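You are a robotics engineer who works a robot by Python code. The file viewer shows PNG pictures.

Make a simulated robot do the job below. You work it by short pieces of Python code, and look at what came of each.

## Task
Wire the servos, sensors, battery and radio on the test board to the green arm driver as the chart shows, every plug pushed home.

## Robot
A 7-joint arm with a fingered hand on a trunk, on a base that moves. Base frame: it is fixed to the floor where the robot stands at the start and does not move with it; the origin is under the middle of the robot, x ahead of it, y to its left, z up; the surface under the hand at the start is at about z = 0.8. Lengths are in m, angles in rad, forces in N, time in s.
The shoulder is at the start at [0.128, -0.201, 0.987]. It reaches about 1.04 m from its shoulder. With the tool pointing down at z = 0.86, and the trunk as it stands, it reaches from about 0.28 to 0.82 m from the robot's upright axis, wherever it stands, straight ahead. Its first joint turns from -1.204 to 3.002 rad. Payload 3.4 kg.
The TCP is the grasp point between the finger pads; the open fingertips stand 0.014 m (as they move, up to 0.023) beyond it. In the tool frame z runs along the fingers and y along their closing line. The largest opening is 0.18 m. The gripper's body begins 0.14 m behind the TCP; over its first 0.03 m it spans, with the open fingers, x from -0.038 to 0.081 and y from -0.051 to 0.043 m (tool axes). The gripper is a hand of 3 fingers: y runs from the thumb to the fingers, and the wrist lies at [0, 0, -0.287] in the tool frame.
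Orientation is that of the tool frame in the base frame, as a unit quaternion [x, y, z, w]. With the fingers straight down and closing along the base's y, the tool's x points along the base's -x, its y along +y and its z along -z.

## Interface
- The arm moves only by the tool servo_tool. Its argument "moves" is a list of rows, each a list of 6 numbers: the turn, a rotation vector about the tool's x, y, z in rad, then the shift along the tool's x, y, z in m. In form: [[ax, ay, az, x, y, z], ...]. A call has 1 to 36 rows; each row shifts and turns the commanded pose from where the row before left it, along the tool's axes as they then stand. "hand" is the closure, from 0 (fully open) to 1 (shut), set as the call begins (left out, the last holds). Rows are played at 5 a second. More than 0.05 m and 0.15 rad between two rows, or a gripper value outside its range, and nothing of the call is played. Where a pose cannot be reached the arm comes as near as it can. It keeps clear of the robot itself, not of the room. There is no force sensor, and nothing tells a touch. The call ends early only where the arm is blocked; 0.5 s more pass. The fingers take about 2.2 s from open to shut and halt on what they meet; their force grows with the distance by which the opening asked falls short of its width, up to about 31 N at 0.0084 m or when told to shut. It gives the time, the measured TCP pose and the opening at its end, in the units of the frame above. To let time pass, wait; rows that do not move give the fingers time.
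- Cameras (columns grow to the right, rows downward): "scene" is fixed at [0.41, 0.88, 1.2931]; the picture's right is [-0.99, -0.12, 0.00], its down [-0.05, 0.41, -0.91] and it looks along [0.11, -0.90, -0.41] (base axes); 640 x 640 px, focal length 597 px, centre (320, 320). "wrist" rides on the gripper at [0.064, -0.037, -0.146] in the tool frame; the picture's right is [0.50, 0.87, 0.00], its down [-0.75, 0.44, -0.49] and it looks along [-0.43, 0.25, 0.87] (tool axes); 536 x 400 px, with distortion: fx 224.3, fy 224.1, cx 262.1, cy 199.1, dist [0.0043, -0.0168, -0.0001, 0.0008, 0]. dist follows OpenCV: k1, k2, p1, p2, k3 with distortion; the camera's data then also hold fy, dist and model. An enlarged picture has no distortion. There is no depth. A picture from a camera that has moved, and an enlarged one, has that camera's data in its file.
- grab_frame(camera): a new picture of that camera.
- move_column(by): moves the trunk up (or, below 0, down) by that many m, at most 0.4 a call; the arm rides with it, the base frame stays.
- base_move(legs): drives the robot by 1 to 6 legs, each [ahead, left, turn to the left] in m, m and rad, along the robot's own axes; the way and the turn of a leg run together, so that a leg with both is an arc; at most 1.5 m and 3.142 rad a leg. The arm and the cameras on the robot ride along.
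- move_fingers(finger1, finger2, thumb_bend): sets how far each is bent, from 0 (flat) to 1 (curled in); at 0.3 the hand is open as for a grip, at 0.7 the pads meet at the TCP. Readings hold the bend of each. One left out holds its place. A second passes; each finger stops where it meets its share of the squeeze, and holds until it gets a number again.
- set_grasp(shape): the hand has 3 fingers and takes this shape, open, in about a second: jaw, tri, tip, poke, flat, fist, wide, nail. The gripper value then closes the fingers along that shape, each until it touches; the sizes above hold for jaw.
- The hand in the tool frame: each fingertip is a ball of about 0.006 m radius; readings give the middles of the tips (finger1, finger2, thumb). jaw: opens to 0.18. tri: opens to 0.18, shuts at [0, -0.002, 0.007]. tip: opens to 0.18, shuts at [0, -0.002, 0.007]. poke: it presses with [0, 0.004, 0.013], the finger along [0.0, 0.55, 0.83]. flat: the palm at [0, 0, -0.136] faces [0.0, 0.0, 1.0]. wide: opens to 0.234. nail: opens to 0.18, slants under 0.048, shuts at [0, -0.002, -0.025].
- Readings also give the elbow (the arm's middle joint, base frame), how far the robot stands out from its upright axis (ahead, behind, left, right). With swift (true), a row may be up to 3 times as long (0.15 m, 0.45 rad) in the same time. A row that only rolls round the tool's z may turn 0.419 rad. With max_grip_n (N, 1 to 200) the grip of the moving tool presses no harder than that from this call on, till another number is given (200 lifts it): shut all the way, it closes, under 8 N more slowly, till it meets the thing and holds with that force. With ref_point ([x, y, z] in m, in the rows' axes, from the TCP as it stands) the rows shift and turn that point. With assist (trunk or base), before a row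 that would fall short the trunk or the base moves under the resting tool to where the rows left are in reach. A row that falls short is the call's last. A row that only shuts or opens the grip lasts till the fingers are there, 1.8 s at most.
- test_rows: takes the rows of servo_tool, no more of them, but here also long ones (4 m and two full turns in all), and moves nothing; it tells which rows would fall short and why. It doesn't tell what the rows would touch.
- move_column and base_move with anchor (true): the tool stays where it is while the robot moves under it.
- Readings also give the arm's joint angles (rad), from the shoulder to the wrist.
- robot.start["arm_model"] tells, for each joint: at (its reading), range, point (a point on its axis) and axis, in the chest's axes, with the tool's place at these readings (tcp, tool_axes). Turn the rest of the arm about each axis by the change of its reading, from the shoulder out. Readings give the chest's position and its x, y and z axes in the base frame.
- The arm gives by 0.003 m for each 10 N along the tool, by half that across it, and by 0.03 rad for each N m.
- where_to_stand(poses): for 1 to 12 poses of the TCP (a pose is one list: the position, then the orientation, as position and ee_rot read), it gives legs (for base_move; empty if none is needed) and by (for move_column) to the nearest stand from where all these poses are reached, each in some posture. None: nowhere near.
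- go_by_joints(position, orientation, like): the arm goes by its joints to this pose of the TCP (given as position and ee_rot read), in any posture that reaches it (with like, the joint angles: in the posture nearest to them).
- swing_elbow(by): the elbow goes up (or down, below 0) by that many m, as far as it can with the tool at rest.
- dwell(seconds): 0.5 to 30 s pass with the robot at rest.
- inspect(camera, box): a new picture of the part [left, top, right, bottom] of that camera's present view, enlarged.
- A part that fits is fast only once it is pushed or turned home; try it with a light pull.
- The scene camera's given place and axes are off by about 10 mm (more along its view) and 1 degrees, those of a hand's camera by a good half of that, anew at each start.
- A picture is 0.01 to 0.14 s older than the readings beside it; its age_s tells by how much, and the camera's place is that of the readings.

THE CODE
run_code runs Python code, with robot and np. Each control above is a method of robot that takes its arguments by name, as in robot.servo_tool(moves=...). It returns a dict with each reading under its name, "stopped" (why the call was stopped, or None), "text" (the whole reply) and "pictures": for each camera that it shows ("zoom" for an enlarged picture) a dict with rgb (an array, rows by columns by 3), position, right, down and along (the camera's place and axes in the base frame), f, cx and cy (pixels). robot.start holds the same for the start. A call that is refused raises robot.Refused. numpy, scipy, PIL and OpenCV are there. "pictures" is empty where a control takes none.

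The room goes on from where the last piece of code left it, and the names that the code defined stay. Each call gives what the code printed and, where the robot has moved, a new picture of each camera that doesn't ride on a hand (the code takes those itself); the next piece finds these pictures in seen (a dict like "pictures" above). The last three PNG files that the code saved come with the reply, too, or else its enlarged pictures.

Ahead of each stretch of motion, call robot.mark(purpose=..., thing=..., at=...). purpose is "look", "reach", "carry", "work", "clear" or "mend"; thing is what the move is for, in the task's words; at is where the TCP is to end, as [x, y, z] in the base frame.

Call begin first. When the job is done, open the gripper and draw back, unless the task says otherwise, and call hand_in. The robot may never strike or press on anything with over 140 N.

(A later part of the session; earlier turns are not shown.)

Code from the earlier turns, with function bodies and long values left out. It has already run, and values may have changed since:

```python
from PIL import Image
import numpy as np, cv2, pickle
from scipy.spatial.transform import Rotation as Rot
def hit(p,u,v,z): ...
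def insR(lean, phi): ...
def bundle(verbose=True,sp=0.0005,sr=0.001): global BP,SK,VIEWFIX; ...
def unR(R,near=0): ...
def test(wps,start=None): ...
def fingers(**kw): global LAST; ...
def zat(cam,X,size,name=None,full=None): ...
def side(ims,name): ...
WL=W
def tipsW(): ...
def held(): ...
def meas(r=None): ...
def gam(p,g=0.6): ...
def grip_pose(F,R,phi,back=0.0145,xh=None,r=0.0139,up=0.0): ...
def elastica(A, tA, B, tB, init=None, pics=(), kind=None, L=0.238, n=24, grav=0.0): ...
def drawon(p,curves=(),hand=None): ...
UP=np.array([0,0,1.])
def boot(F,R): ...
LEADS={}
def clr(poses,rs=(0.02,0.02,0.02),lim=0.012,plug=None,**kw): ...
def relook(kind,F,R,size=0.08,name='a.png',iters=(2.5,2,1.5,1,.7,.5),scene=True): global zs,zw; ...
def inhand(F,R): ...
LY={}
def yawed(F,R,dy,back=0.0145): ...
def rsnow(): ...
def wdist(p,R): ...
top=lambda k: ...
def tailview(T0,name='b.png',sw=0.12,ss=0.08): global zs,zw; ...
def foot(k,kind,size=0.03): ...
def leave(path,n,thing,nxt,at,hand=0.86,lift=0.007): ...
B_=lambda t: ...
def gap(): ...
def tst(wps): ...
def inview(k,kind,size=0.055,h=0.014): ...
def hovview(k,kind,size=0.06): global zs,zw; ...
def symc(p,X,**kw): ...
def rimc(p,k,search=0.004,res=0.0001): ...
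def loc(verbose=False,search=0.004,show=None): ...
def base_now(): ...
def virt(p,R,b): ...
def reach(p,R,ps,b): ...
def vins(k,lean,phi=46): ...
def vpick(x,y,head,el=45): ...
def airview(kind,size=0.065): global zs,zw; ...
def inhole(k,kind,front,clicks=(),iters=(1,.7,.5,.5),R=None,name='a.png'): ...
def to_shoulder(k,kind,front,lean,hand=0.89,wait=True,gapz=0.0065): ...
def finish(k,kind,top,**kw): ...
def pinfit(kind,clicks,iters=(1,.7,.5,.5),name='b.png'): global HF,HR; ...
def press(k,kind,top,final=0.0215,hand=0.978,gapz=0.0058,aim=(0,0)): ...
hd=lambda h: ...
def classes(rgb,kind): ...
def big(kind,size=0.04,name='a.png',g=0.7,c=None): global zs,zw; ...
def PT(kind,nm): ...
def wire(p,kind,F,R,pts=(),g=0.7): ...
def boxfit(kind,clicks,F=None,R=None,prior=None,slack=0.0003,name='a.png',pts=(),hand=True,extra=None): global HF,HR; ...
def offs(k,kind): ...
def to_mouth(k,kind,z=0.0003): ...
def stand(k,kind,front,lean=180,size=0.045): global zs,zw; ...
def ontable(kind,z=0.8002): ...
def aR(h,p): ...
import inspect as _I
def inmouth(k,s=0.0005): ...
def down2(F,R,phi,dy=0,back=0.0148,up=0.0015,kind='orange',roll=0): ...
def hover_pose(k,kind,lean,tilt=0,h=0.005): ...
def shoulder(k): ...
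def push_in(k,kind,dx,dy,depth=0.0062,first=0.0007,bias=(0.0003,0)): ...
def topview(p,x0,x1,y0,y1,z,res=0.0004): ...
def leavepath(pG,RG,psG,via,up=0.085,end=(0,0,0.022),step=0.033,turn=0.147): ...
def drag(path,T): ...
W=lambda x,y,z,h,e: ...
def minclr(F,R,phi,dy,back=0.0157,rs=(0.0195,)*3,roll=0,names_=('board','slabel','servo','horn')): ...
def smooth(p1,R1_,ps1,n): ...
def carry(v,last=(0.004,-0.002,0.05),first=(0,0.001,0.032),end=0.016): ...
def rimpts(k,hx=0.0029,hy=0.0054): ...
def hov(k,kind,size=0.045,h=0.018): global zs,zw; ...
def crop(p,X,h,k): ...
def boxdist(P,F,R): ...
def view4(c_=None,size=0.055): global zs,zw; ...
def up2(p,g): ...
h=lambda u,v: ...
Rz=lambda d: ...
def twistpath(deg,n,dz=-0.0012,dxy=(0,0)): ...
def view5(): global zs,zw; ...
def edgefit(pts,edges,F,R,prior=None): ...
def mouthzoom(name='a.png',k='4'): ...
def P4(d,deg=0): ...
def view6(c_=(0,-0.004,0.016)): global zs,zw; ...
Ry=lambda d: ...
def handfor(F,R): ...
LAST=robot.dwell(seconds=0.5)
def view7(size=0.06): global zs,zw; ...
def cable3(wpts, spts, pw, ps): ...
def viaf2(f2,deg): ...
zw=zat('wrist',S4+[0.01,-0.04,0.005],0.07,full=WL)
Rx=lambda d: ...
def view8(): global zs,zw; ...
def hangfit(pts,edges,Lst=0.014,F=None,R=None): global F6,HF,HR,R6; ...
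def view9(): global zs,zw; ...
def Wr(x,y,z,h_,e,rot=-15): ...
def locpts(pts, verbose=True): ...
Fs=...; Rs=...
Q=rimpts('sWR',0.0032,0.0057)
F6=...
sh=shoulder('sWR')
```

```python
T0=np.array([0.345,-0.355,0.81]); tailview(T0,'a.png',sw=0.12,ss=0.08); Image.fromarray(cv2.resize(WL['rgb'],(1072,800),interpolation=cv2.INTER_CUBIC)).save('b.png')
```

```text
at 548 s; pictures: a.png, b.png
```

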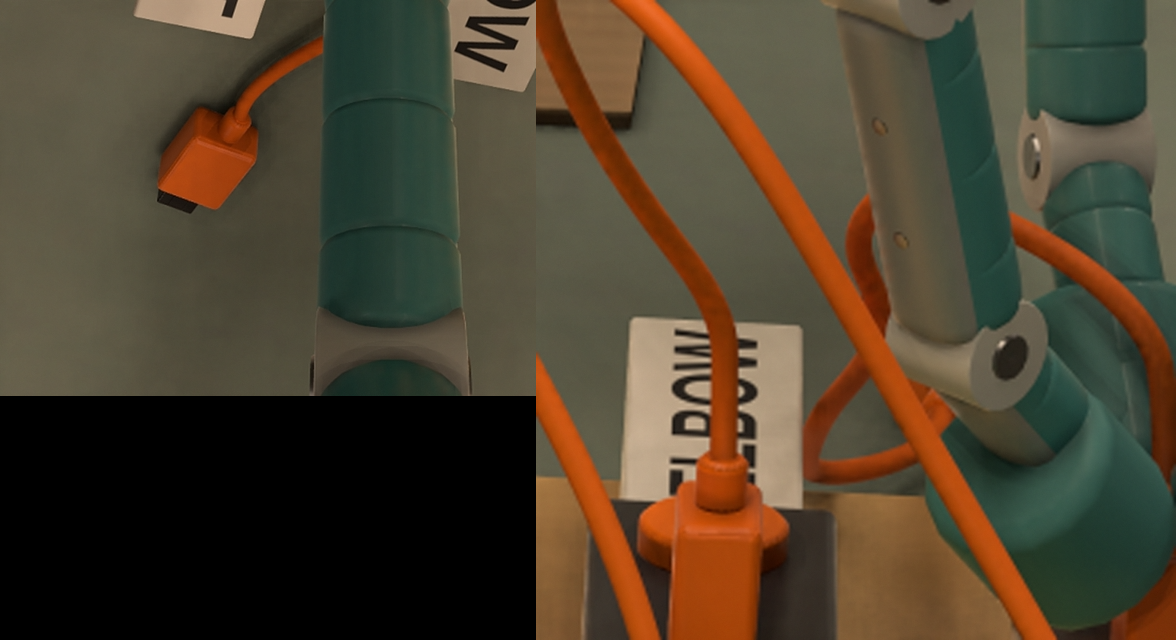

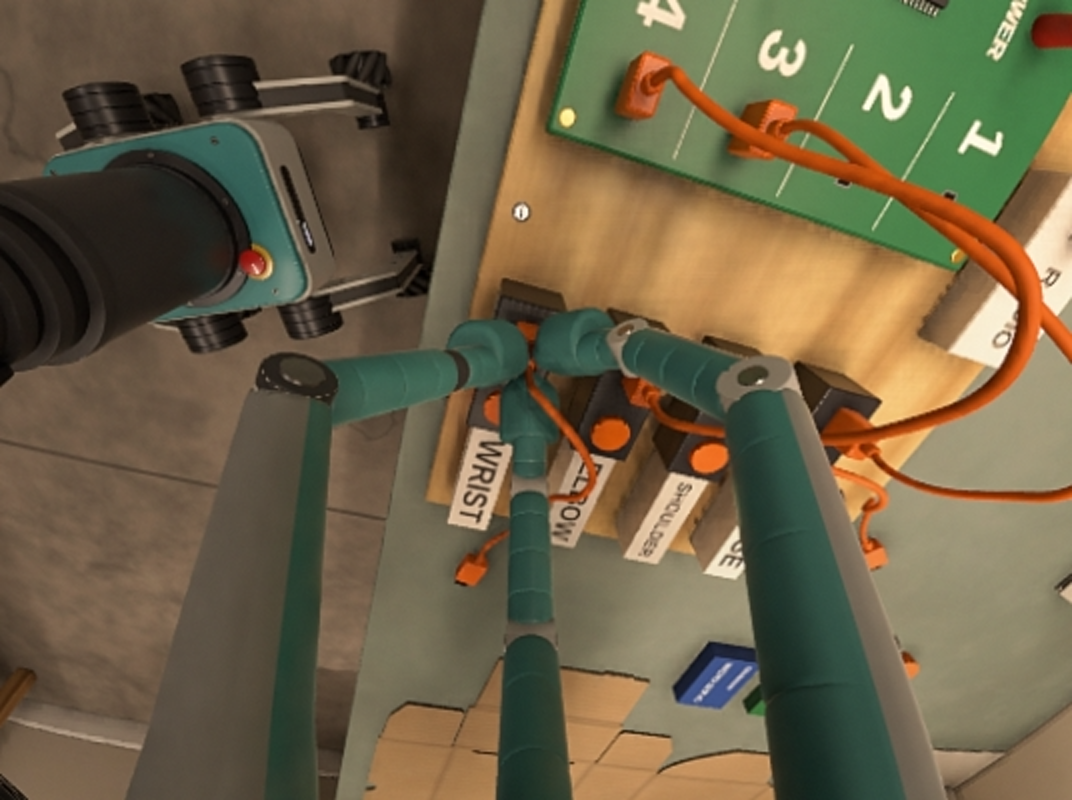

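```python
T1=hit(zw,205,170,0.807); print(T1); tailview(T1,'b.png',sw=0.07,ss=0.08)
F2,R2=None,None
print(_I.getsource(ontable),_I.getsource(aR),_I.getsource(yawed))
```

```text
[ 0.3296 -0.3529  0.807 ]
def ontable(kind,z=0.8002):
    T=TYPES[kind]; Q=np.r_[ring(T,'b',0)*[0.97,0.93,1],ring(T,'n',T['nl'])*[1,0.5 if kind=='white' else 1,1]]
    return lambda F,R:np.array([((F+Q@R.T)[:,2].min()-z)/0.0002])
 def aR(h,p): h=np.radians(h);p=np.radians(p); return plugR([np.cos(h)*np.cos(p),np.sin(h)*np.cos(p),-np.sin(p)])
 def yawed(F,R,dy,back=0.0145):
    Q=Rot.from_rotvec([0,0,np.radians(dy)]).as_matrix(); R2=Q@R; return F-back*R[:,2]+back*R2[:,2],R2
at 548 s; pictures: b.png
```

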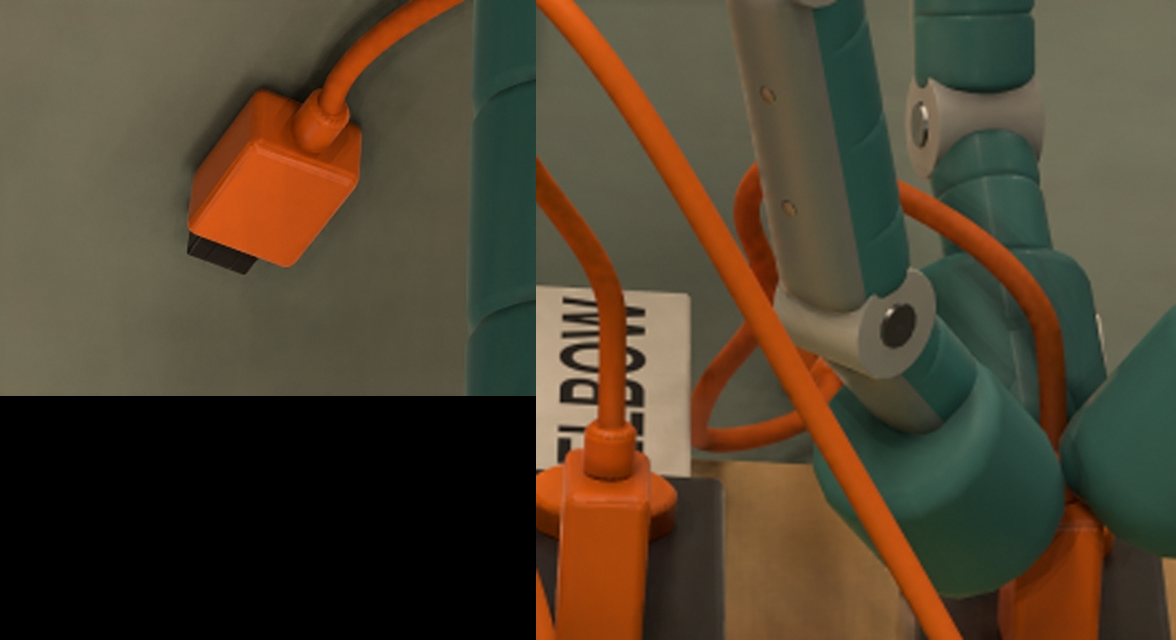

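```python
F2,R2=boxfit('orange',[('w','rb1',(259,90)),('w','rb2',(361,125)),('w','rt1',(253,142)),('w','rt2',(359,179)),('w','ft1',(190,231)),('w','ft2',(290,267)),('w','fb1',(193,178)),('w','B',(329,101))],F=np.array([0.327,-0.362,0.805]),R=aR(-103,3),prior=ontable('orange'),hand=False,slack=0.0006)
hs=list(range(0,25,4)); print('dy',hs)
for phi in (41,44,47,50):
    print(phi,[minclr(F2,R2,phi,dy,back=0.0152) for dy in hs])
for hh in (-90,-93,-96,-99,-102,-105): 
    pt,Rt=grip_pose(F2,aR(hh,3),45,back=0.0152,up=0.0012,r=0.0162); print(hh,test([(np.array([0.33,-0.28,0.98]),insR(30,0),120),(pt+[0,0,0.05],Rt,hh+90),(pt,Rt,hh+90)]))
print(robot.start['arm_model'])
```

```text
res mm [0.2 0.2 0.3 0.3 0.3 0.3 0.2 0.6] off [0. 0. 0.] F [ 0.3272 -0.3617  0.8046] head -105.6 pitch -1.2 x [ 0.963 -0.269 -0.026]
dy [0, 4, 8, 12, 16, 20, 24]
41 [-4.5, 0.9, 5.4, 1.5, -3.5, -8.5, -8.5]
44 [-3.8, 1.2, 6.2, 1.8, -3.0, -6.2, -7.5]
47 [-3.2, 1.7, 6.7, 3.6, -0.7, -3.7, -5.9]
50 [-1.0, 3.2, 8.1, 6.3, 2.5, -0.4, -2.2]
-90 (12, 'every row is in reach')
-93 (13, 'would fall short: row 13 (row 13: joint 1, 3, 7 at its end (1 is at the shoulder); short by 0.013 m and 0.035 rad; another posture of the arm reaches the last pose; with assist the robot looks for a place from which the rows are in reach)')
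-96 (13, 'would fall short: row 13 (row 13: joint 1, 3, 7 at its end (1 is at the shoulder); short by 0.021 m and 0.052 rad; another posture of the arm reaches the last pose; with assist the robot looks for a place from which the rows are in reach)')
-99 (13, 'would fall short: row 13 (row 13: joint 1, 3, 7 at its end (1 is at the shoulder); short by 0.03 m and 0.07 rad; another posture of the arm reaches the last pose; with assist the robot looks for a place from which the rows are in reach)')
-102 (13, 'would fall short: row 13 (row 13: joint 1, 3, 7 at its end (1 is at the shoulder); short by 0.039 m and 0.087 rad; another posture of the arm reaches the last pose; with assist the robot looks for a place from which the rows are in reach)')
-105 (13, 'would fall short: row 13 (row 13: joint 1, 3, 7 at its end (1 is at the shoulder); short by 0.048 m and 0.105 rad; another posture of the arm reaches the last pose; with assist the robot looks for a place from which the rows are in reach)')
{'at': [2.84157, 0.81175, -1.66295, 1.7188, -0.84212, 2.00887, 2.6152], 'range': [[-1.15192, 2.96706], [-0.40143, 2.56563], [-2.56563, 2.56563], [0.03491, 2.51327], [-2.86234, 2.86234], [-2.00713, 2.00713], [-3.00197, 3.00197]], 'point': [[0.0152, -0.1218, -0.0001], [0.015, -0.1967, 0.0002], [0.0381, -0.2802, 0.0765], [0.1013, -0.453, 0.2759], [0.1394, -0.3833, 0.3633], [0.1507, -0.16, 0.4762], [0.1711, -0.1604, 0.4251]], 'axis': [[-0.0016, -1.0, 0.004], [0.9567, -0.0027, -0.2912], [0.1992, -0.7232, 0.6613], [-0.9331, 0.0662, 0.3536], [0.2668, 0.7866, 0.5568], [-0.8012, 0.5021, -0.3254], [0.3718, -0.0082, -0.9283]], 'slides': [False, False, False, False, False, False, False], 'tcp': [0.2575, -0.1623, 0.2096], 'tool_axes': [[-0.9283, -0.0003, -0.3718], [0.0028, 1.0, -0.0077], [0.3718, -0.0082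, -0.9283]]}
at 548 s; pictures: scene, a.png
```

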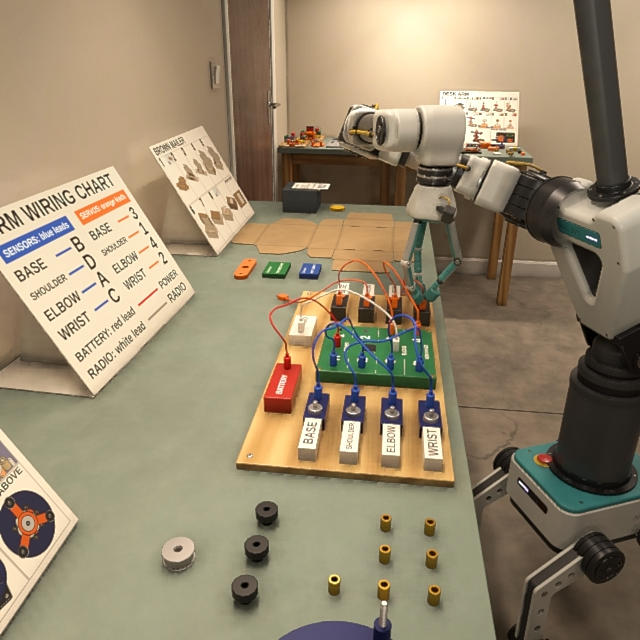

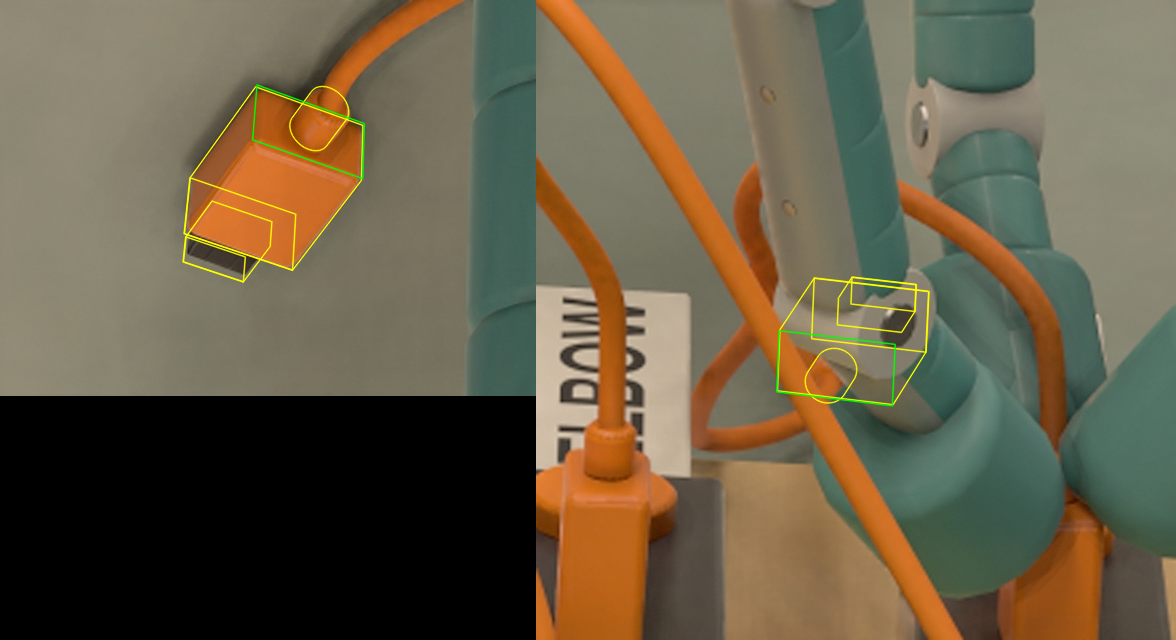

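```python
print(LAST['text'])
R2=aR(-105.6,0)
def gp(F,R,phi,dy,back=0.0152,up=0.0012,roll=0):
    Fy,Ry_=yawed(F,R,dy,back=back); xh=None
    if roll: x=np.cross(Ry_[:,2],[0,0,1.]); xh=Rot.from_rotvec(Ry_[:,2]*np.radians(roll)).apply(x)
    return grip_pose(Fy,Ry_,phi,back=back,up=up,r=0.0162,xh=xh)
for phi in (42,45,48):
  for roll in (-6,0,6):
    row=[]
    for dy in (6,9,12,15):
        pt,Rt=gp(F2,R2,phi,dy,roll=roll); ps=np.degrees(unR(Rt,0.)[1])
        n,t=test([(np.array([0.33,-0.28,0.98]),insR(30,0),120),(pt+[0,0,0.05],Rt,ps),(pt,Rt,ps)])
        row.append((dy,minclr(F2,R2,phi,dy,back=0.0152,roll=roll),'ok' if 'every' in t else t.split('short by ')[-1][:7]))
    print(phi,roll,row)
```

```text
clock: 547.8
position: [0.32, -0.1587, 0.8742]
ee_rot: [0.795, 0.606, 0.005, 0.001]
finger_gap: 0.0087
shape: jaw
bend: [0.69, 0.69, 0.69]
fingertips: [[0.0075, 0.0035, 0.0078], [-0.0068, 0.0052, 0.0065], [-0.0006, -0.0057, 0.0061]]
joint angles: [2.328, 0.585, -1.522, 2.009, -1.18, 1.67, -1.031]
elbow: [0.4403, -0.4883, 1.1152]
joints allow a turn about the tool's z of: [4.363, -1.92]
trunk travel left (down, up): [-0.098, 0.445]
robot x, y, heading: [-0.1102, -0.299, 0.392]
stands out: [0.558, 0.285, 0.262, 0.457]
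chest position: [-0.0085, -0.2602, 0.995]
chest axes: [[0.8598, 0.3568, -0.3653], [-0.382, 0.9242, 0.0035], [0.3389, 0.1365, 0.9309]]
42 -6 [(6, 0.4, '0.009 m'), (9, 4.1, 'ok'), (12, 4.8, 'ok'), (15, 1.3, 'ok')]
42 0 [(6, 3.6, '0.035 m'), (9, 5.8, '0.025 m'), (12, 1.7, '0.017 m'), (15, -2.0, '0.01 m ')]
42 6 [(6, 4.7, '0.083 m'), (9, 3.8, '0.071 m'), (12, 0.6, '0.059 m'), (15, -1.5, '0.057 m')]
45 -6 [(6, 2.1, '0.008 m'), (9, 5.5, 'ok'), (12, 5.7, 'ok'), (15, 1.7, 'ok')]
45 0 [(6, 3.9, '0.033 m'), (9, 7.1, '0.024 m'), (12, 3.2, '0.016 m'), (15, -0.2, '0.007 m')]
45 6 [(6, 7.0, '0.095 m'), (9, 6.4, '0.083 m'), (12, 3.7, '0.071 m'), (15, 1.7, '0.066 m')]
48 -6 [(6, 4.7, '0.007 m'), (9, 7.7, 'ok'), (12, 7.0, 'ok'), (15, 2.9, 'ok')]
48 0 [(6, 5.2, '0.032 m'), (9, 9.0, '0.023 m'), (12, 5.8, '0.013 m'), (15, 2.7, '0.004 m')]
48 6 [(6, 8.0, '0.092 m'), (9, 9.6, '0.093 m'), (12, 7.2, '0.083 m'), (15, 5.2, '0.071 m')]
at 548 s; pictures: scene
```

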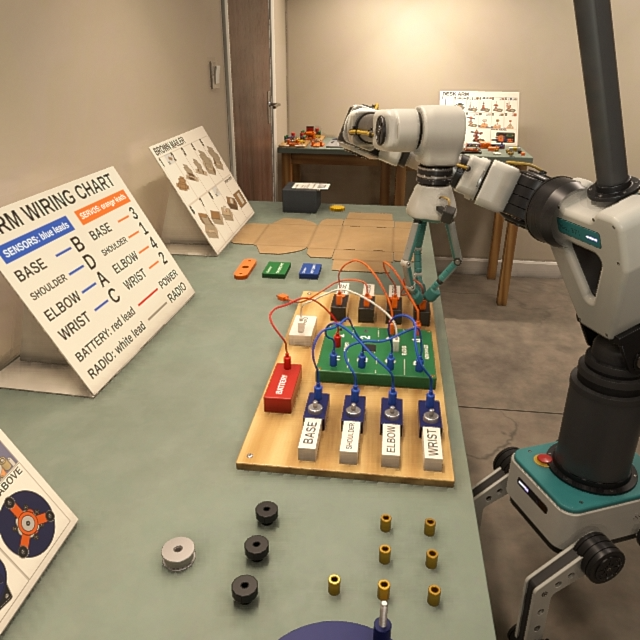

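```python
zs2=zat('scene',np.array([0.36,-0.22,0.86]),0.2)
X=elastica(top('sWR'),UP,boot(F2,R2)[0],-R2[:,2],init=[(0.322,-0.17,0.90),(0.345,-0.225,0.895),(0.365,-0.27,0.85),(0.36,-0.305,0.812)],pics=[WL,zs2],kind='orange'); LEADS['o4']=X; side([drawon(WL,[X,LEADS['o3'],LEADS['o1']]),drawon(zs2,[X,LEADS['o3'],LEADS['o1']])],'c.png'); print(X[::3].round(3))
for k in ('o1','o3'): print(k,LEADS[k][::3].round(3))
print(LEADS.keys(),LY.keys())
pG,RG=gp(F2,R2,45,10,roll=-7,up=0.0015); psG=np.degrees(unR(RG,0.)[1]); print(psG,clr([(pG,RG)],rs=(0.0195,)*3))
path=leavepath(pG,RG,psG,[((0.325,-0.245,0.985),0.5),((0.331,-0.335,0.915),0.93)],up=0.075,end=(0,0,0.024))
print(test([(np.array([0.33,-0.28,0.98]),insR(30,0),120),(pG+[0,0,0.05],RG,psG),(pG-[0,0,0.01],RG,psG)]))
```

```text
[[ 0.318 -0.159  0.868]
 [ 0.332 -0.17   0.89 ]
 [ 0.352 -0.191  0.887]
 [ 0.354 -0.215  0.87 ]
 [ 0.353 -0.236  0.849]
 [ 0.358 -0.256  0.827]
 [ 0.353 -0.282  0.815]
 [ 0.342 -0.309  0.81 ]
 [ 0.334 -0.337  0.805]]
o1 [[ 0.474 -0.163  0.868]
 [ 0.473 -0.161  0.898]
 [ 0.466 -0.149  0.923]
 [ 0.453 -0.128  0.94 ]
 [ 0.432 -0.109  0.944]
 [ 0.412 -0.089  0.934]
 [ 0.393 -0.077  0.914]
 [ 0.38  -0.068  0.889]
 [ 0.376 -0.064  0.86 ]]
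o3 [[ 0.37  -0.16   0.868]
 [ 0.376 -0.154  0.896]
 [ 0.389 -0.141  0.919]
 [ 0.395 -0.121  0.94 ]
 [ 0.387 -0.096  0.951]
 [ 0.37  -0.076  0.938]
 [ 0.353 -0.072  0.914]
 [ 0.339 -0.068  0.888]
 [ 0.332 -0.063  0.86 ]]
dict_keys(['b1', 'b2', 'b3', 'b4', 'red', 'white', 'o1', 'o2', 'o3', 'o4']) dict_keys(['o2f'])
-2.6975139846997993 {'table': (-3.3, 'f1.0', 0), 'board': (11.1, 'f1.1', 0), 'slabel': (6.2, 'f0.1', 0), 'lead o4': (9.7, 'f1.0', 0)}
35 (13, 'every row is in reach') {} {'lead o4': (4.7, 'f1.0', 0)}
(13, 'every row is in reach')
at 548 s; pictures: scene, c.png
```

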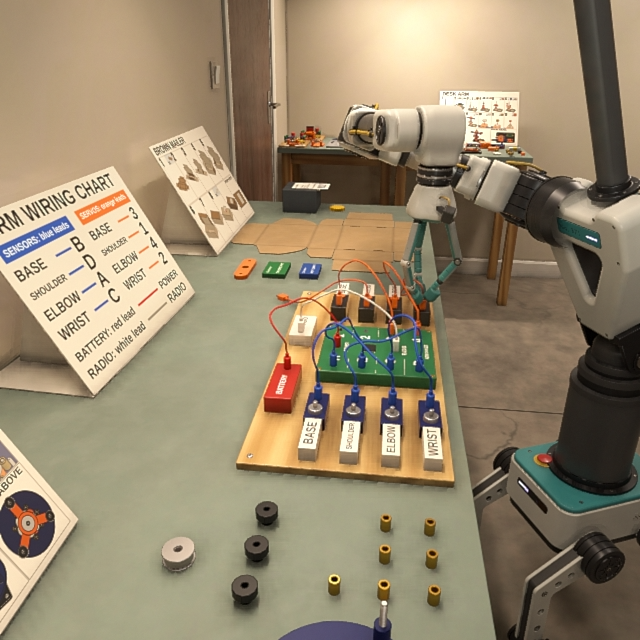

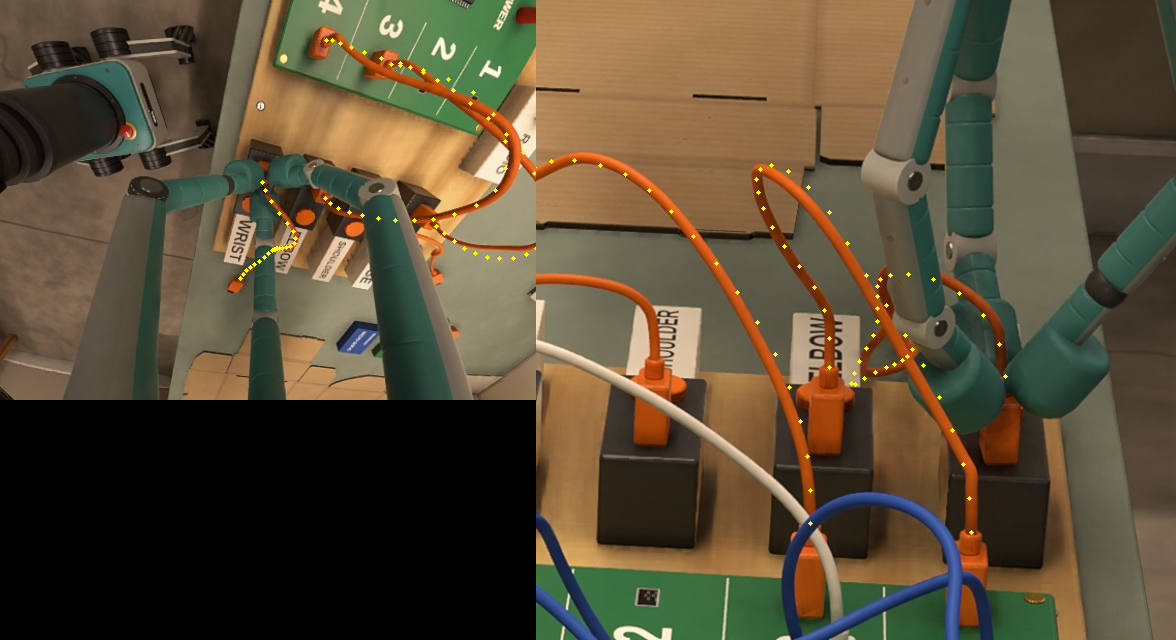

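```python
for roll,dy,up in ((0,10,0.0003),(-3,12,0.001),(-4,11,0.0012),(-4,12,0.0012),(-5,10,0.0015),(-5,11,0.0015),(-6,10,0.0018)):
    pt,Rt=gp(F2,R2,45,dy,roll=roll,up=up); ps=np.degrees(unR(Rt,0.)[1])
    n,t=test([(np.array([0.33,-0.28,0.98]),insR(30,0),120),(pt+[0,0,0.05],Rt,ps),(pt-[0,0,0.003],Rt,ps)])
    print(roll,dy,up,'ok' if 'every' in t else t.split('short by ')[-1][:7],clr([(pt,Rt)],rs=(0.0195,)*3),clr([(pt,Rt)],rs=(0.0145,)*3).get('table'))
```

```text
0 10 0.0003 0.024 m {'table': (-2.5, 'f0.0', 0), 'board': (10.9, 'f0.1', 0), 'slabel': (5.2, 'f1.2', 0), 'lead o4': (9.7, 'f1.0', 0)} (-0.7, 'f0.0', 0)
-3 12 0.001 0.005 m {'table': (-2.7, 'f1.0', 0), 'slabel': (3.9, 'f1.2', 0), 'lead o4': (9.3, 'f1.0', 0)} (-0.7, 'f1.0', 0)
-4 11 0.0012 ok {'table': (-2.8, 'f1.0', 0), 'slabel': (5.9, 'f1.2', 0), 'lead o4': (9.5, 'f1.0', 0)} (-0.7, 'f1.0', 0)
-4 12 0.0012 ok {'table': (-2.8, 'f1.0', 0), 'board': (11.6, 'f1.1', 0), 'slabel': (4.5, 'f1.2', 0), 'lead o4': (9.3, 'f1.0', 0)} (-0.7, 'f1.0', 0)
-5 10 0.0015 ok {'table': (-2.7, 'f1.0', 0), 'slabel': (6.8, 'f0.1', 0), 'lead o4': (9.7, 'f1.0', 0)} (-0.6, 'f1.0', 0)
-5 11 0.0015 ok {'table': (-2.7, 'f1.0', 0), 'board': (11.7, 'f1.1', 0), 'slabel': (6.5, 'f1.2', 0), 'lead o4': (9.5, 'f1.0', 0)} (-0.6, 'f1.0', 0)
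-6 10 0.0018 ok {'table': (-2.7, 'f1.0', 0), 'board': (11.9, 'f1.1', 0), 'slabel': (6.5, 'f0.1', 0), 'lead o4': (9.7, 'f1.0', 0)} (-0.5, 'f1.0', 0)
at 548 s; pictures: scene
```

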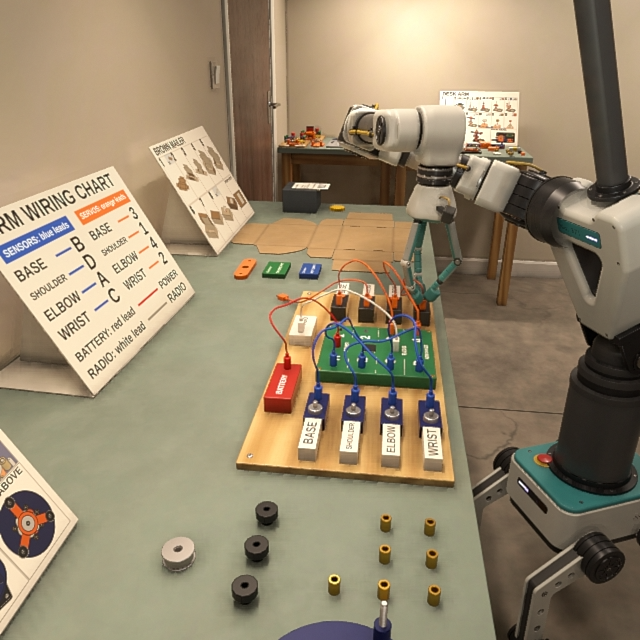

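```python
pG,RG=gp(F2,R2,44.5,10,roll=-5,up=0.0015); psG=np.degrees(unR(RG,0.)[1])
path=leavepath(pG,RG,psG,[((0.325,-0.245,0.985),0.5),((0.331,-0.335,0.915),0.93)],up=0.075,end=(0,0,0.024))
tgt=SK['2']
leave(path,3,'orange plug in the WRIST servo','free plug of the WRIST servo lead',pG,hand=0.855,lift=0.015)
F1,R1=relook('orange',F2,R2,size=0.07); Image.fromarray(foot('sWR','orange')).save('b.png')
Image.fromarray(cv2.resize(WL['rgb'],(1072,800),interpolation=cv2.INTER_CUBIC)).save('c.png')
```

```text
35 (13, 'every row is in reach') {} {'lead o4': (4.7, 'f1.0', 0)}
t 556.4 stop None p [ 0.3335 -0.3485  0.8393] err mm [ 1.2 -0.7 -1.4] (read [ 1.7 -0.8 -1.2] ) mrad [-2.3 -0.3  5.1] q [ 2.84  0.31 -2.51  2.02 -0.84  1.67  3.02]
   bend [0.64, 0.64, 0.64] tips [[17.1, 9.9, 7.3], [-16.6, 10.5, 6.9], [0.1, -19.7, 7.5]]
no landmarks
  n 0 true err mm [ 1.2 -0.7 -1.4] front above [ -89.7 -299.1   -7.1]
F [ 0.329  -0.3595  0.8027] moved [ 1.8  2.2 -1.9] head -102.8 pitch down 7.9 x [ 0.9645 -0.236   0.119 ] off [-1.  0. -0.] [89, 37]
at 556 s; pictures: scene, a.png, b.png, c.png
```

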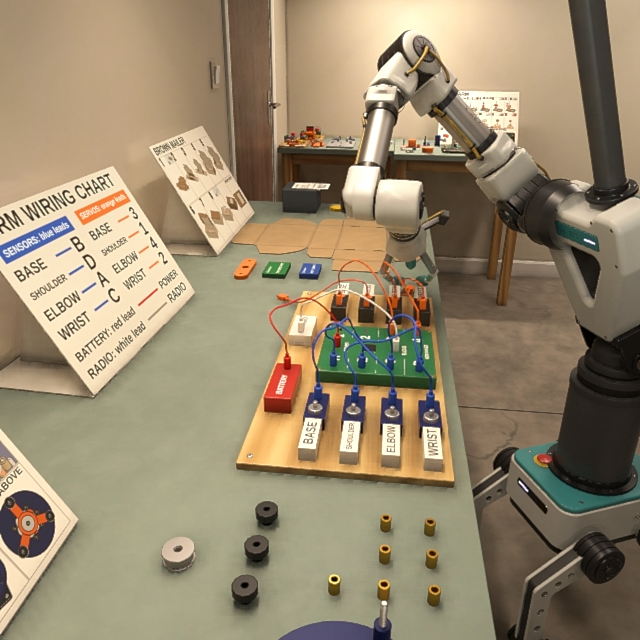

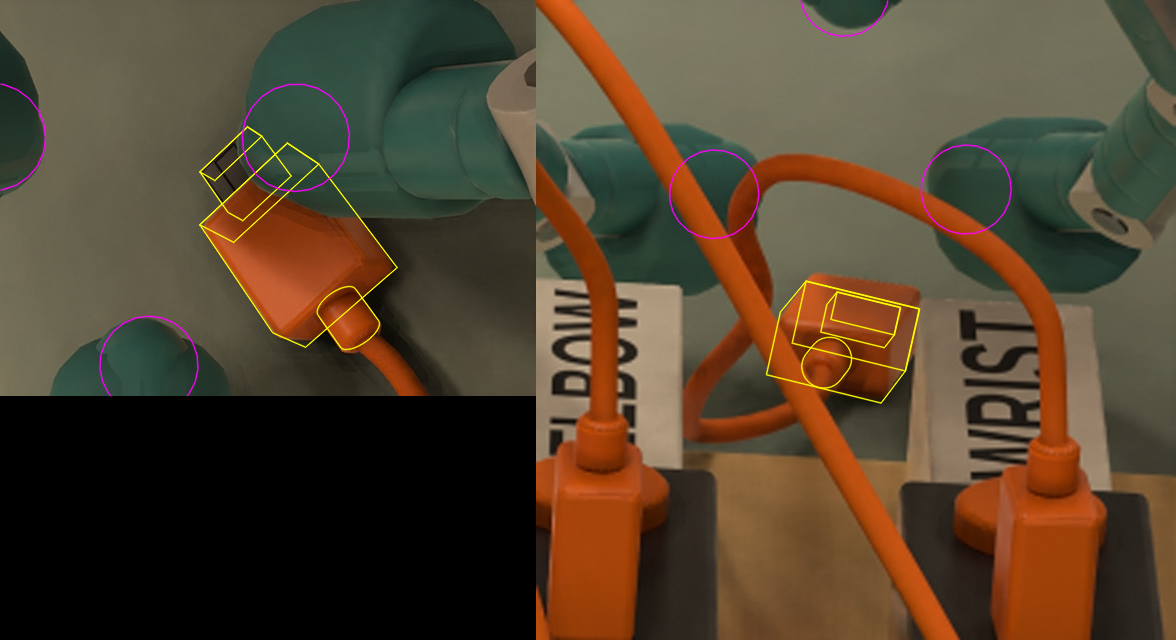

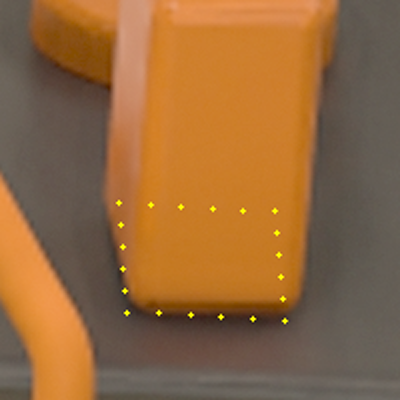

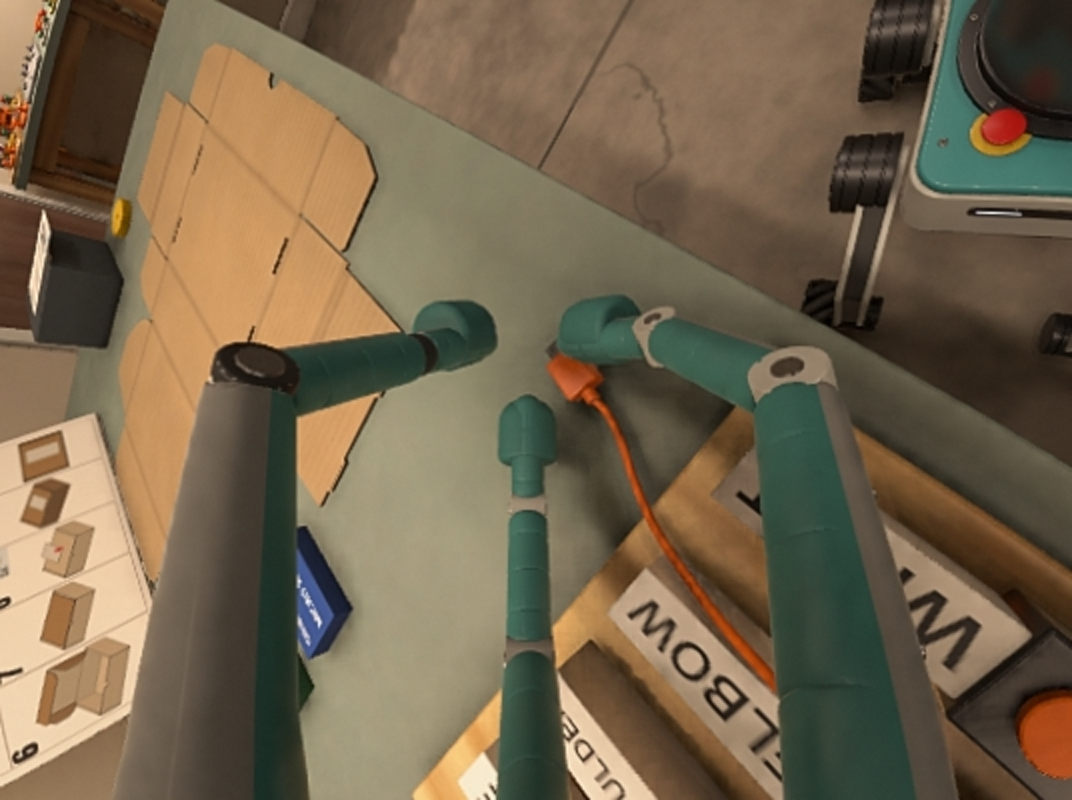

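```python
c_=F1-0.012*R1[:,2]; zw=zat('wrist',c_,0.05,full=WL); zs=zat('scene',c_,0.045); side([gam(zw,0.7)['rgb'],gam(zs,0.7)['rgb']],'a.png')
```

```text
at 556 s; pictures: a.png
```

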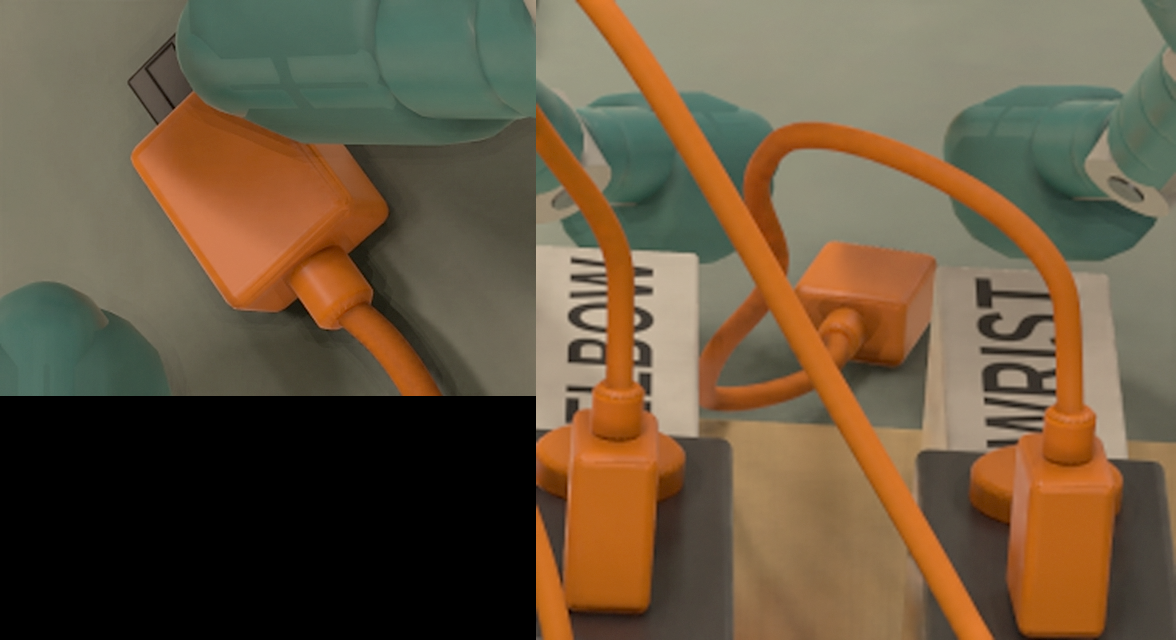

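```python
F1,R1=boxfit('orange',[('w','ft2',(131,157)),('w','rt2',(233,309)),('w','rb2',(276,311)),('w','rt1',(347,199)),('w','rb1',(389,213)),('w','B',(347,311)),('s','ft1',(398,256)),('s','ft2',(290,241)),('s','rt1',(371,306)),('s','rb1',(367,365)),('s','B',(302,338))],F=F2,R=R2,prior=ontable('orange'),hand=False,slack=0.001)
print(np.round(tipsW(),4))
for dy in (7,9,11):
    pt,Rt=gp(F1,R1,44.5,dy,roll=-5,up=0.0015); ps=np.degrees(unR(Rt,0.)[1]); n,t=test([(pt-[0,0,0.002],Rt,ps)])
    print(dy,'ok' if 'every' in t else t.split('short by ')[-1][:7],clr([(pt,Rt)],rs=(0.0195,)*3))
```

```text
res mm [0.5 0.1 0.2 0.4 0.3 0.3 0.4 0.2 0.2 0.5 0.2] off [-1.4 -0.1  0.6] F [ 0.3286 -0.3596  0.8045] head -104.7 pitch 0.9 x [ 0.967 -0.253  0.009]
[[ 0.3157 -0.3452  0.8286]
 [ 0.3491 -0.3476  0.8256]
 [ 0.3324 -0.3677  0.8481]]
7 0.006 m {'table': (-2.6, 'f1.0', 0), 'slabel': (3.2, 'f0.1', 0), 'lead o4': (9.8, 'f1.0', 0)}
9 ok {'table': (-2.6, 'f1.0', 0), 'board': (11.4, 'f1.1', 0), 'slabel': (5.4, 'f0.1', 0), 'lead o4': (9.5, 'f1.0', 0)}
11 ok {'table': (-2.6, 'f1.0', 0), 'board': (10.4, 'f1.1', 0), 'slabel': (5.8, 'f1.2', 0), 'lead o4': (9.2, 'f1.0', 0)}
at 556 s; pictures: scene, a.png
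```

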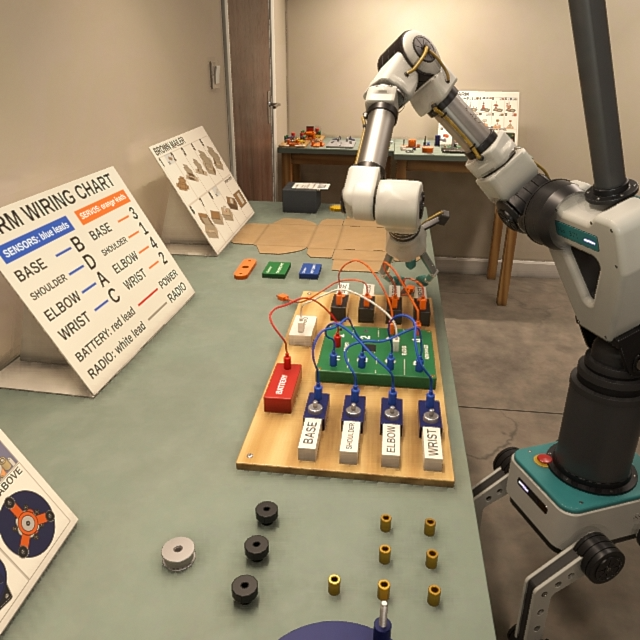

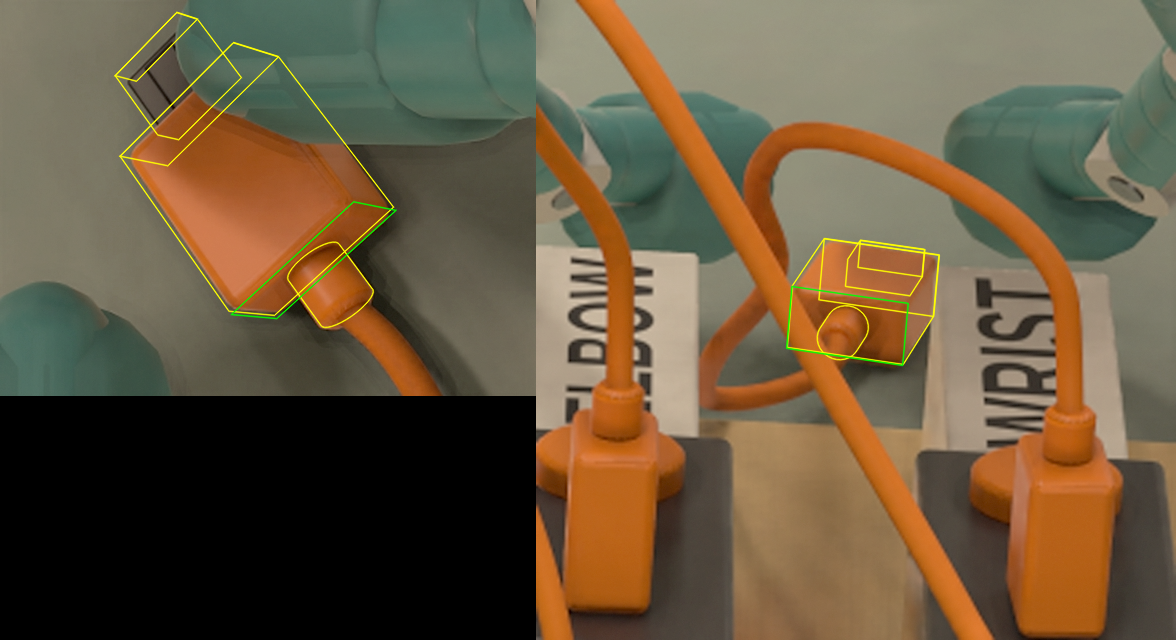

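```python
R1=aR(-104.7,0.5); F1[2]=0.8046
F2,R2=down2(F1,R1,44.5,dy=10.3,back=0.0155,up=0.0017,roll=-5)
```

```text
t 557.8 stop None p [ 0.3346 -0.3446  0.8189] err mm [1.  0.8 1.8] (read [ 0.2 -0.5  2.8] ) mrad [ 0.1 -1.3 -6.4] q [ 2.82  0.28 -2.54  2.03 -0.85  1.6   3.02]
   bend [0.64, 0.65, 0.64] tips [[17.1, 9.9, 7.3], [-16.7, 8.4, 6.7], [0.1, -19.7, 7.5]]
no landmarks
  n 0 true err mm [1.  0.8 1.8] front above [ -88.4 -295.1  -27.7]
F [ 0.3299 -0.3581  0.8034] moved [ 1.2  1.4 -1.2] head -102.6 pitch down 7.6 x [ 0.9643 -0.2332  0.1255] off [-1.7  0.1 -0.1] [122, 35]
to go mm [ 0.2  0.6 -3. ] tips z [0.8082 0.8068 0.8275] tips in plug frame [[-15.9, 5.0, -14.1], [17.1, -1.2, -17.9], [8.1, 23.6, 1.5]]
at 558 s; pictures: scene, a.png
```

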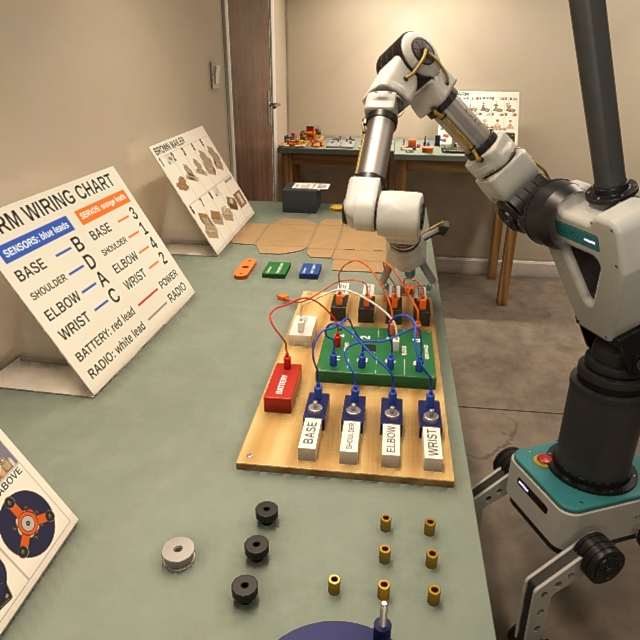

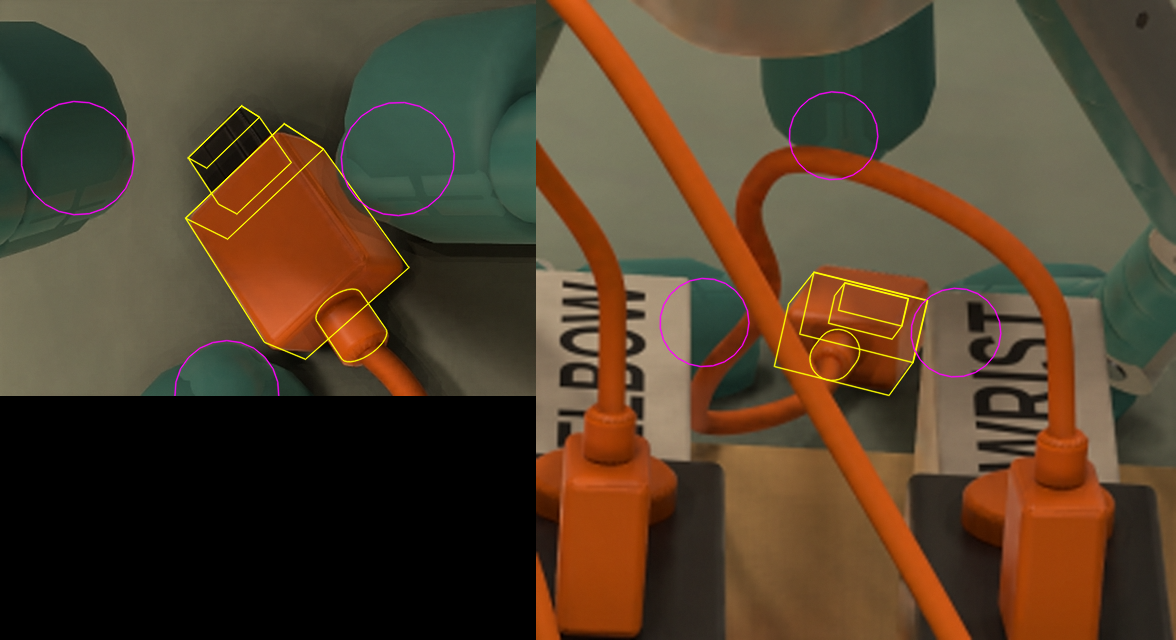

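```python
fingers(finger1=.688,finger2=.688,thumb_bend=.67); loc(); print(gap())
HF,HR=inhand(F1+[0.001,0.001,0]+0.003*R1[:,2],aR(-98,0)); big('orange',name='b.png'); print(np.round(tipsW(),4))
```

```text
t 559.3 stop None p [ 0.3335 -0.3463  0.8189] err mm [-0.1 -0.9  1.8] (read [ 0.6 -0.7  1. ] ) mrad [ 1.   0.6 -6.7] q [ 2.82  0.28 -2.54  2.03 -0.85  1.6   3.02]
   bend [0.65, 0.67, 0.67] tips [[16.2, 7.2, 8.5], [-10.9, 6.5, 8.3], [-0.4, -13.1, 7.0]]
no landmarks
  n 0 true err mm [-0.2 -0.9  1.9] front above [ -89.7 -296.8  -27.6]
0.027109776834197657
phi 44.8 skew 3.3 pinch side/up/back [ 1.3  3.9 14.3] x axis [-0.99 -0.1  -0.02]
[[ 0.3162 -0.3459  0.8094]
 [ 0.3432 -0.3485  0.8076]
 [ 0.333  -0.3606  0.8232]]
at 559 s; pictures: scene, b.png
```

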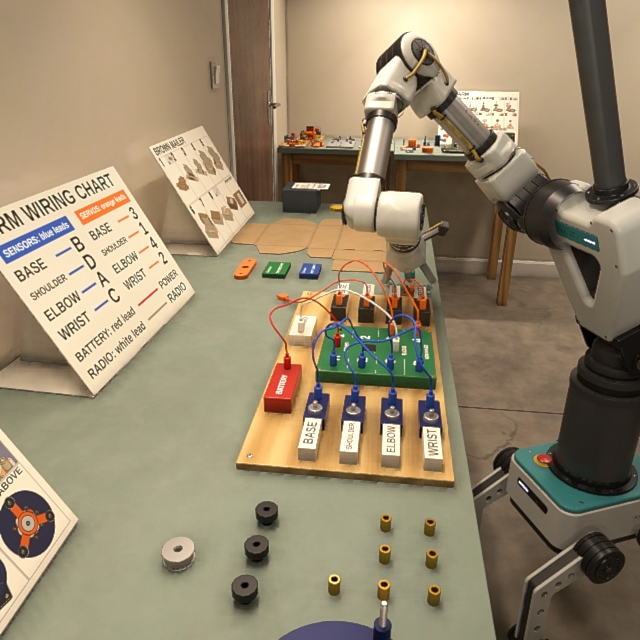

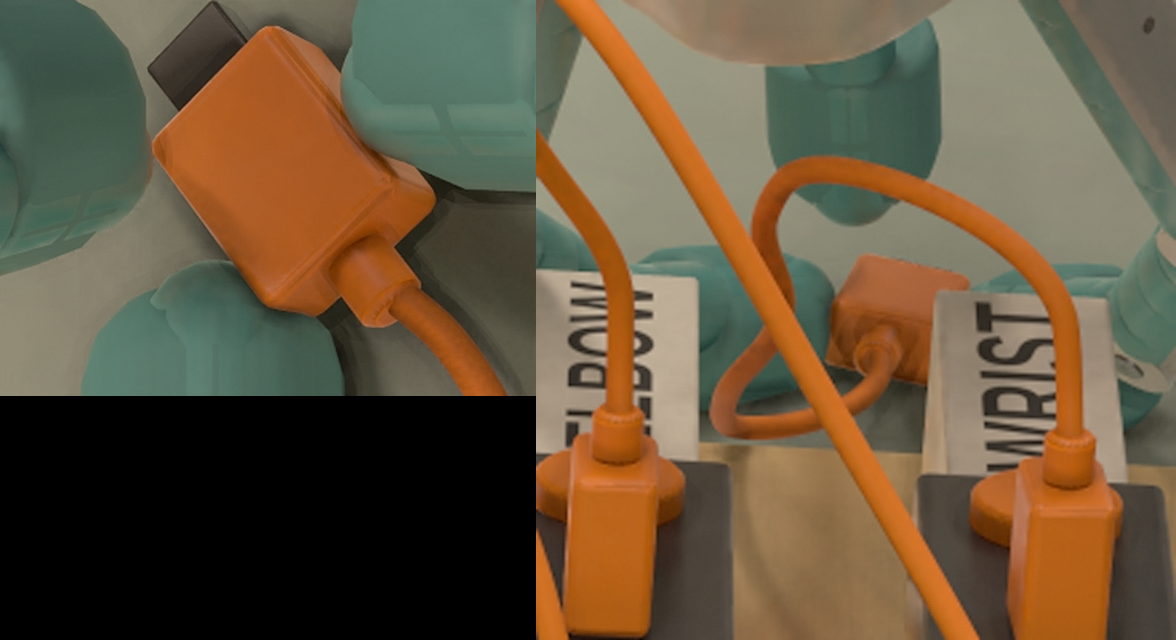

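```python
print(clr([meas()],rs=rsnow()),rsnow()); print(LAST['text'])
F6,R6=boxfit('orange',[('w','ft1',(272,25)),('w','ft2',(151,149)),('w','rt1',(394,180)),('w','rt2',(268,309)),('w','rb2',(319,315)),('w','rb1',(437,203)),('w','B',(393,303)),('s','ft1',(432,275)),('s','ft2',(327,254)),('s','rt2',(299,303)),('s','rb2',(291,362)),('s','B',(338,353))],F=F1+0.002*R1[:,2],R=R1,prior=ontable('orange'),slack=0.001)
print(np.round((tipsW()-F6)@R6*1e3,1))
side([zat('scene',np.array([0.30,-0.29,0.835]),0.08)['rgb'],zat('wrist',np.array([0.30,-0.29,0.835]),0.12,full=WL)['rgb']],'c.png')
```

```text
{'table': (2.4, 'f1.0', 0), 'slabel': (4.7, 'f1.2', 0), 'lead o4': (6.7, 'f1.0', 0)} (np.float64(0.01772794404323299), np.float64(0.012690941651429968), np.float64(0.013106105447462263))
clock: 559.3
position: [0.3342, -0.3461, 0.8181]
ee_rot: [0.023, 0.923, -0.381, -0.057]
finger_gap: 0.0103
shape: fingers
bend: [0.65, 0.67, 0.67]
fingertips: [[0.0162, 0.0072, 0.0085], [-0.0109, 0.0065, 0.0083], [-0.0004, -0.0131, 0.007]]
joint angles: [2.824, 0.283, -2.538, 2.028, -0.846, 1.599, 3.023]
elbow: [0.3598, -0.419, 1.2553]
trunk travel left (down, up): [-0.098, 0.445]
robot x, y, heading: [-0.1103, -0.2991, 0.392]
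stands out: [0.619, 0.285, 0.262, 0.37]
chest position: [-0.0052, -0.2588, 0.9908]
chest axes: [[0.8563, 0.3551, -0.3749], [-0.382, 0.9242, 0.0029], [0.3475, 0.1408, 0.927]]
res mm [0.2 0.3 0.4 0.2 0.3 0.4 0.1 0.3 0.5 0.2 0.5 0.5] off [-1.9 -0.2  0.6] F [ 0.3246 -0.3624  0.8048] head -103.0 pitch 1.0 x [ 0.973 -0.225  0.055]
phi 43.4 skew 8.1 pinch side/up/back [-2.7  2.9 16.4] x axis [-0.98 -0.2   0.  ]
roll -0.2
[[-11.6   4.9 -14.3]
 [ 15.1   1.7 -17.8]
 [  8.8  17.9  -4. ]]
at 559 s; pictures: a.png, c.png
```

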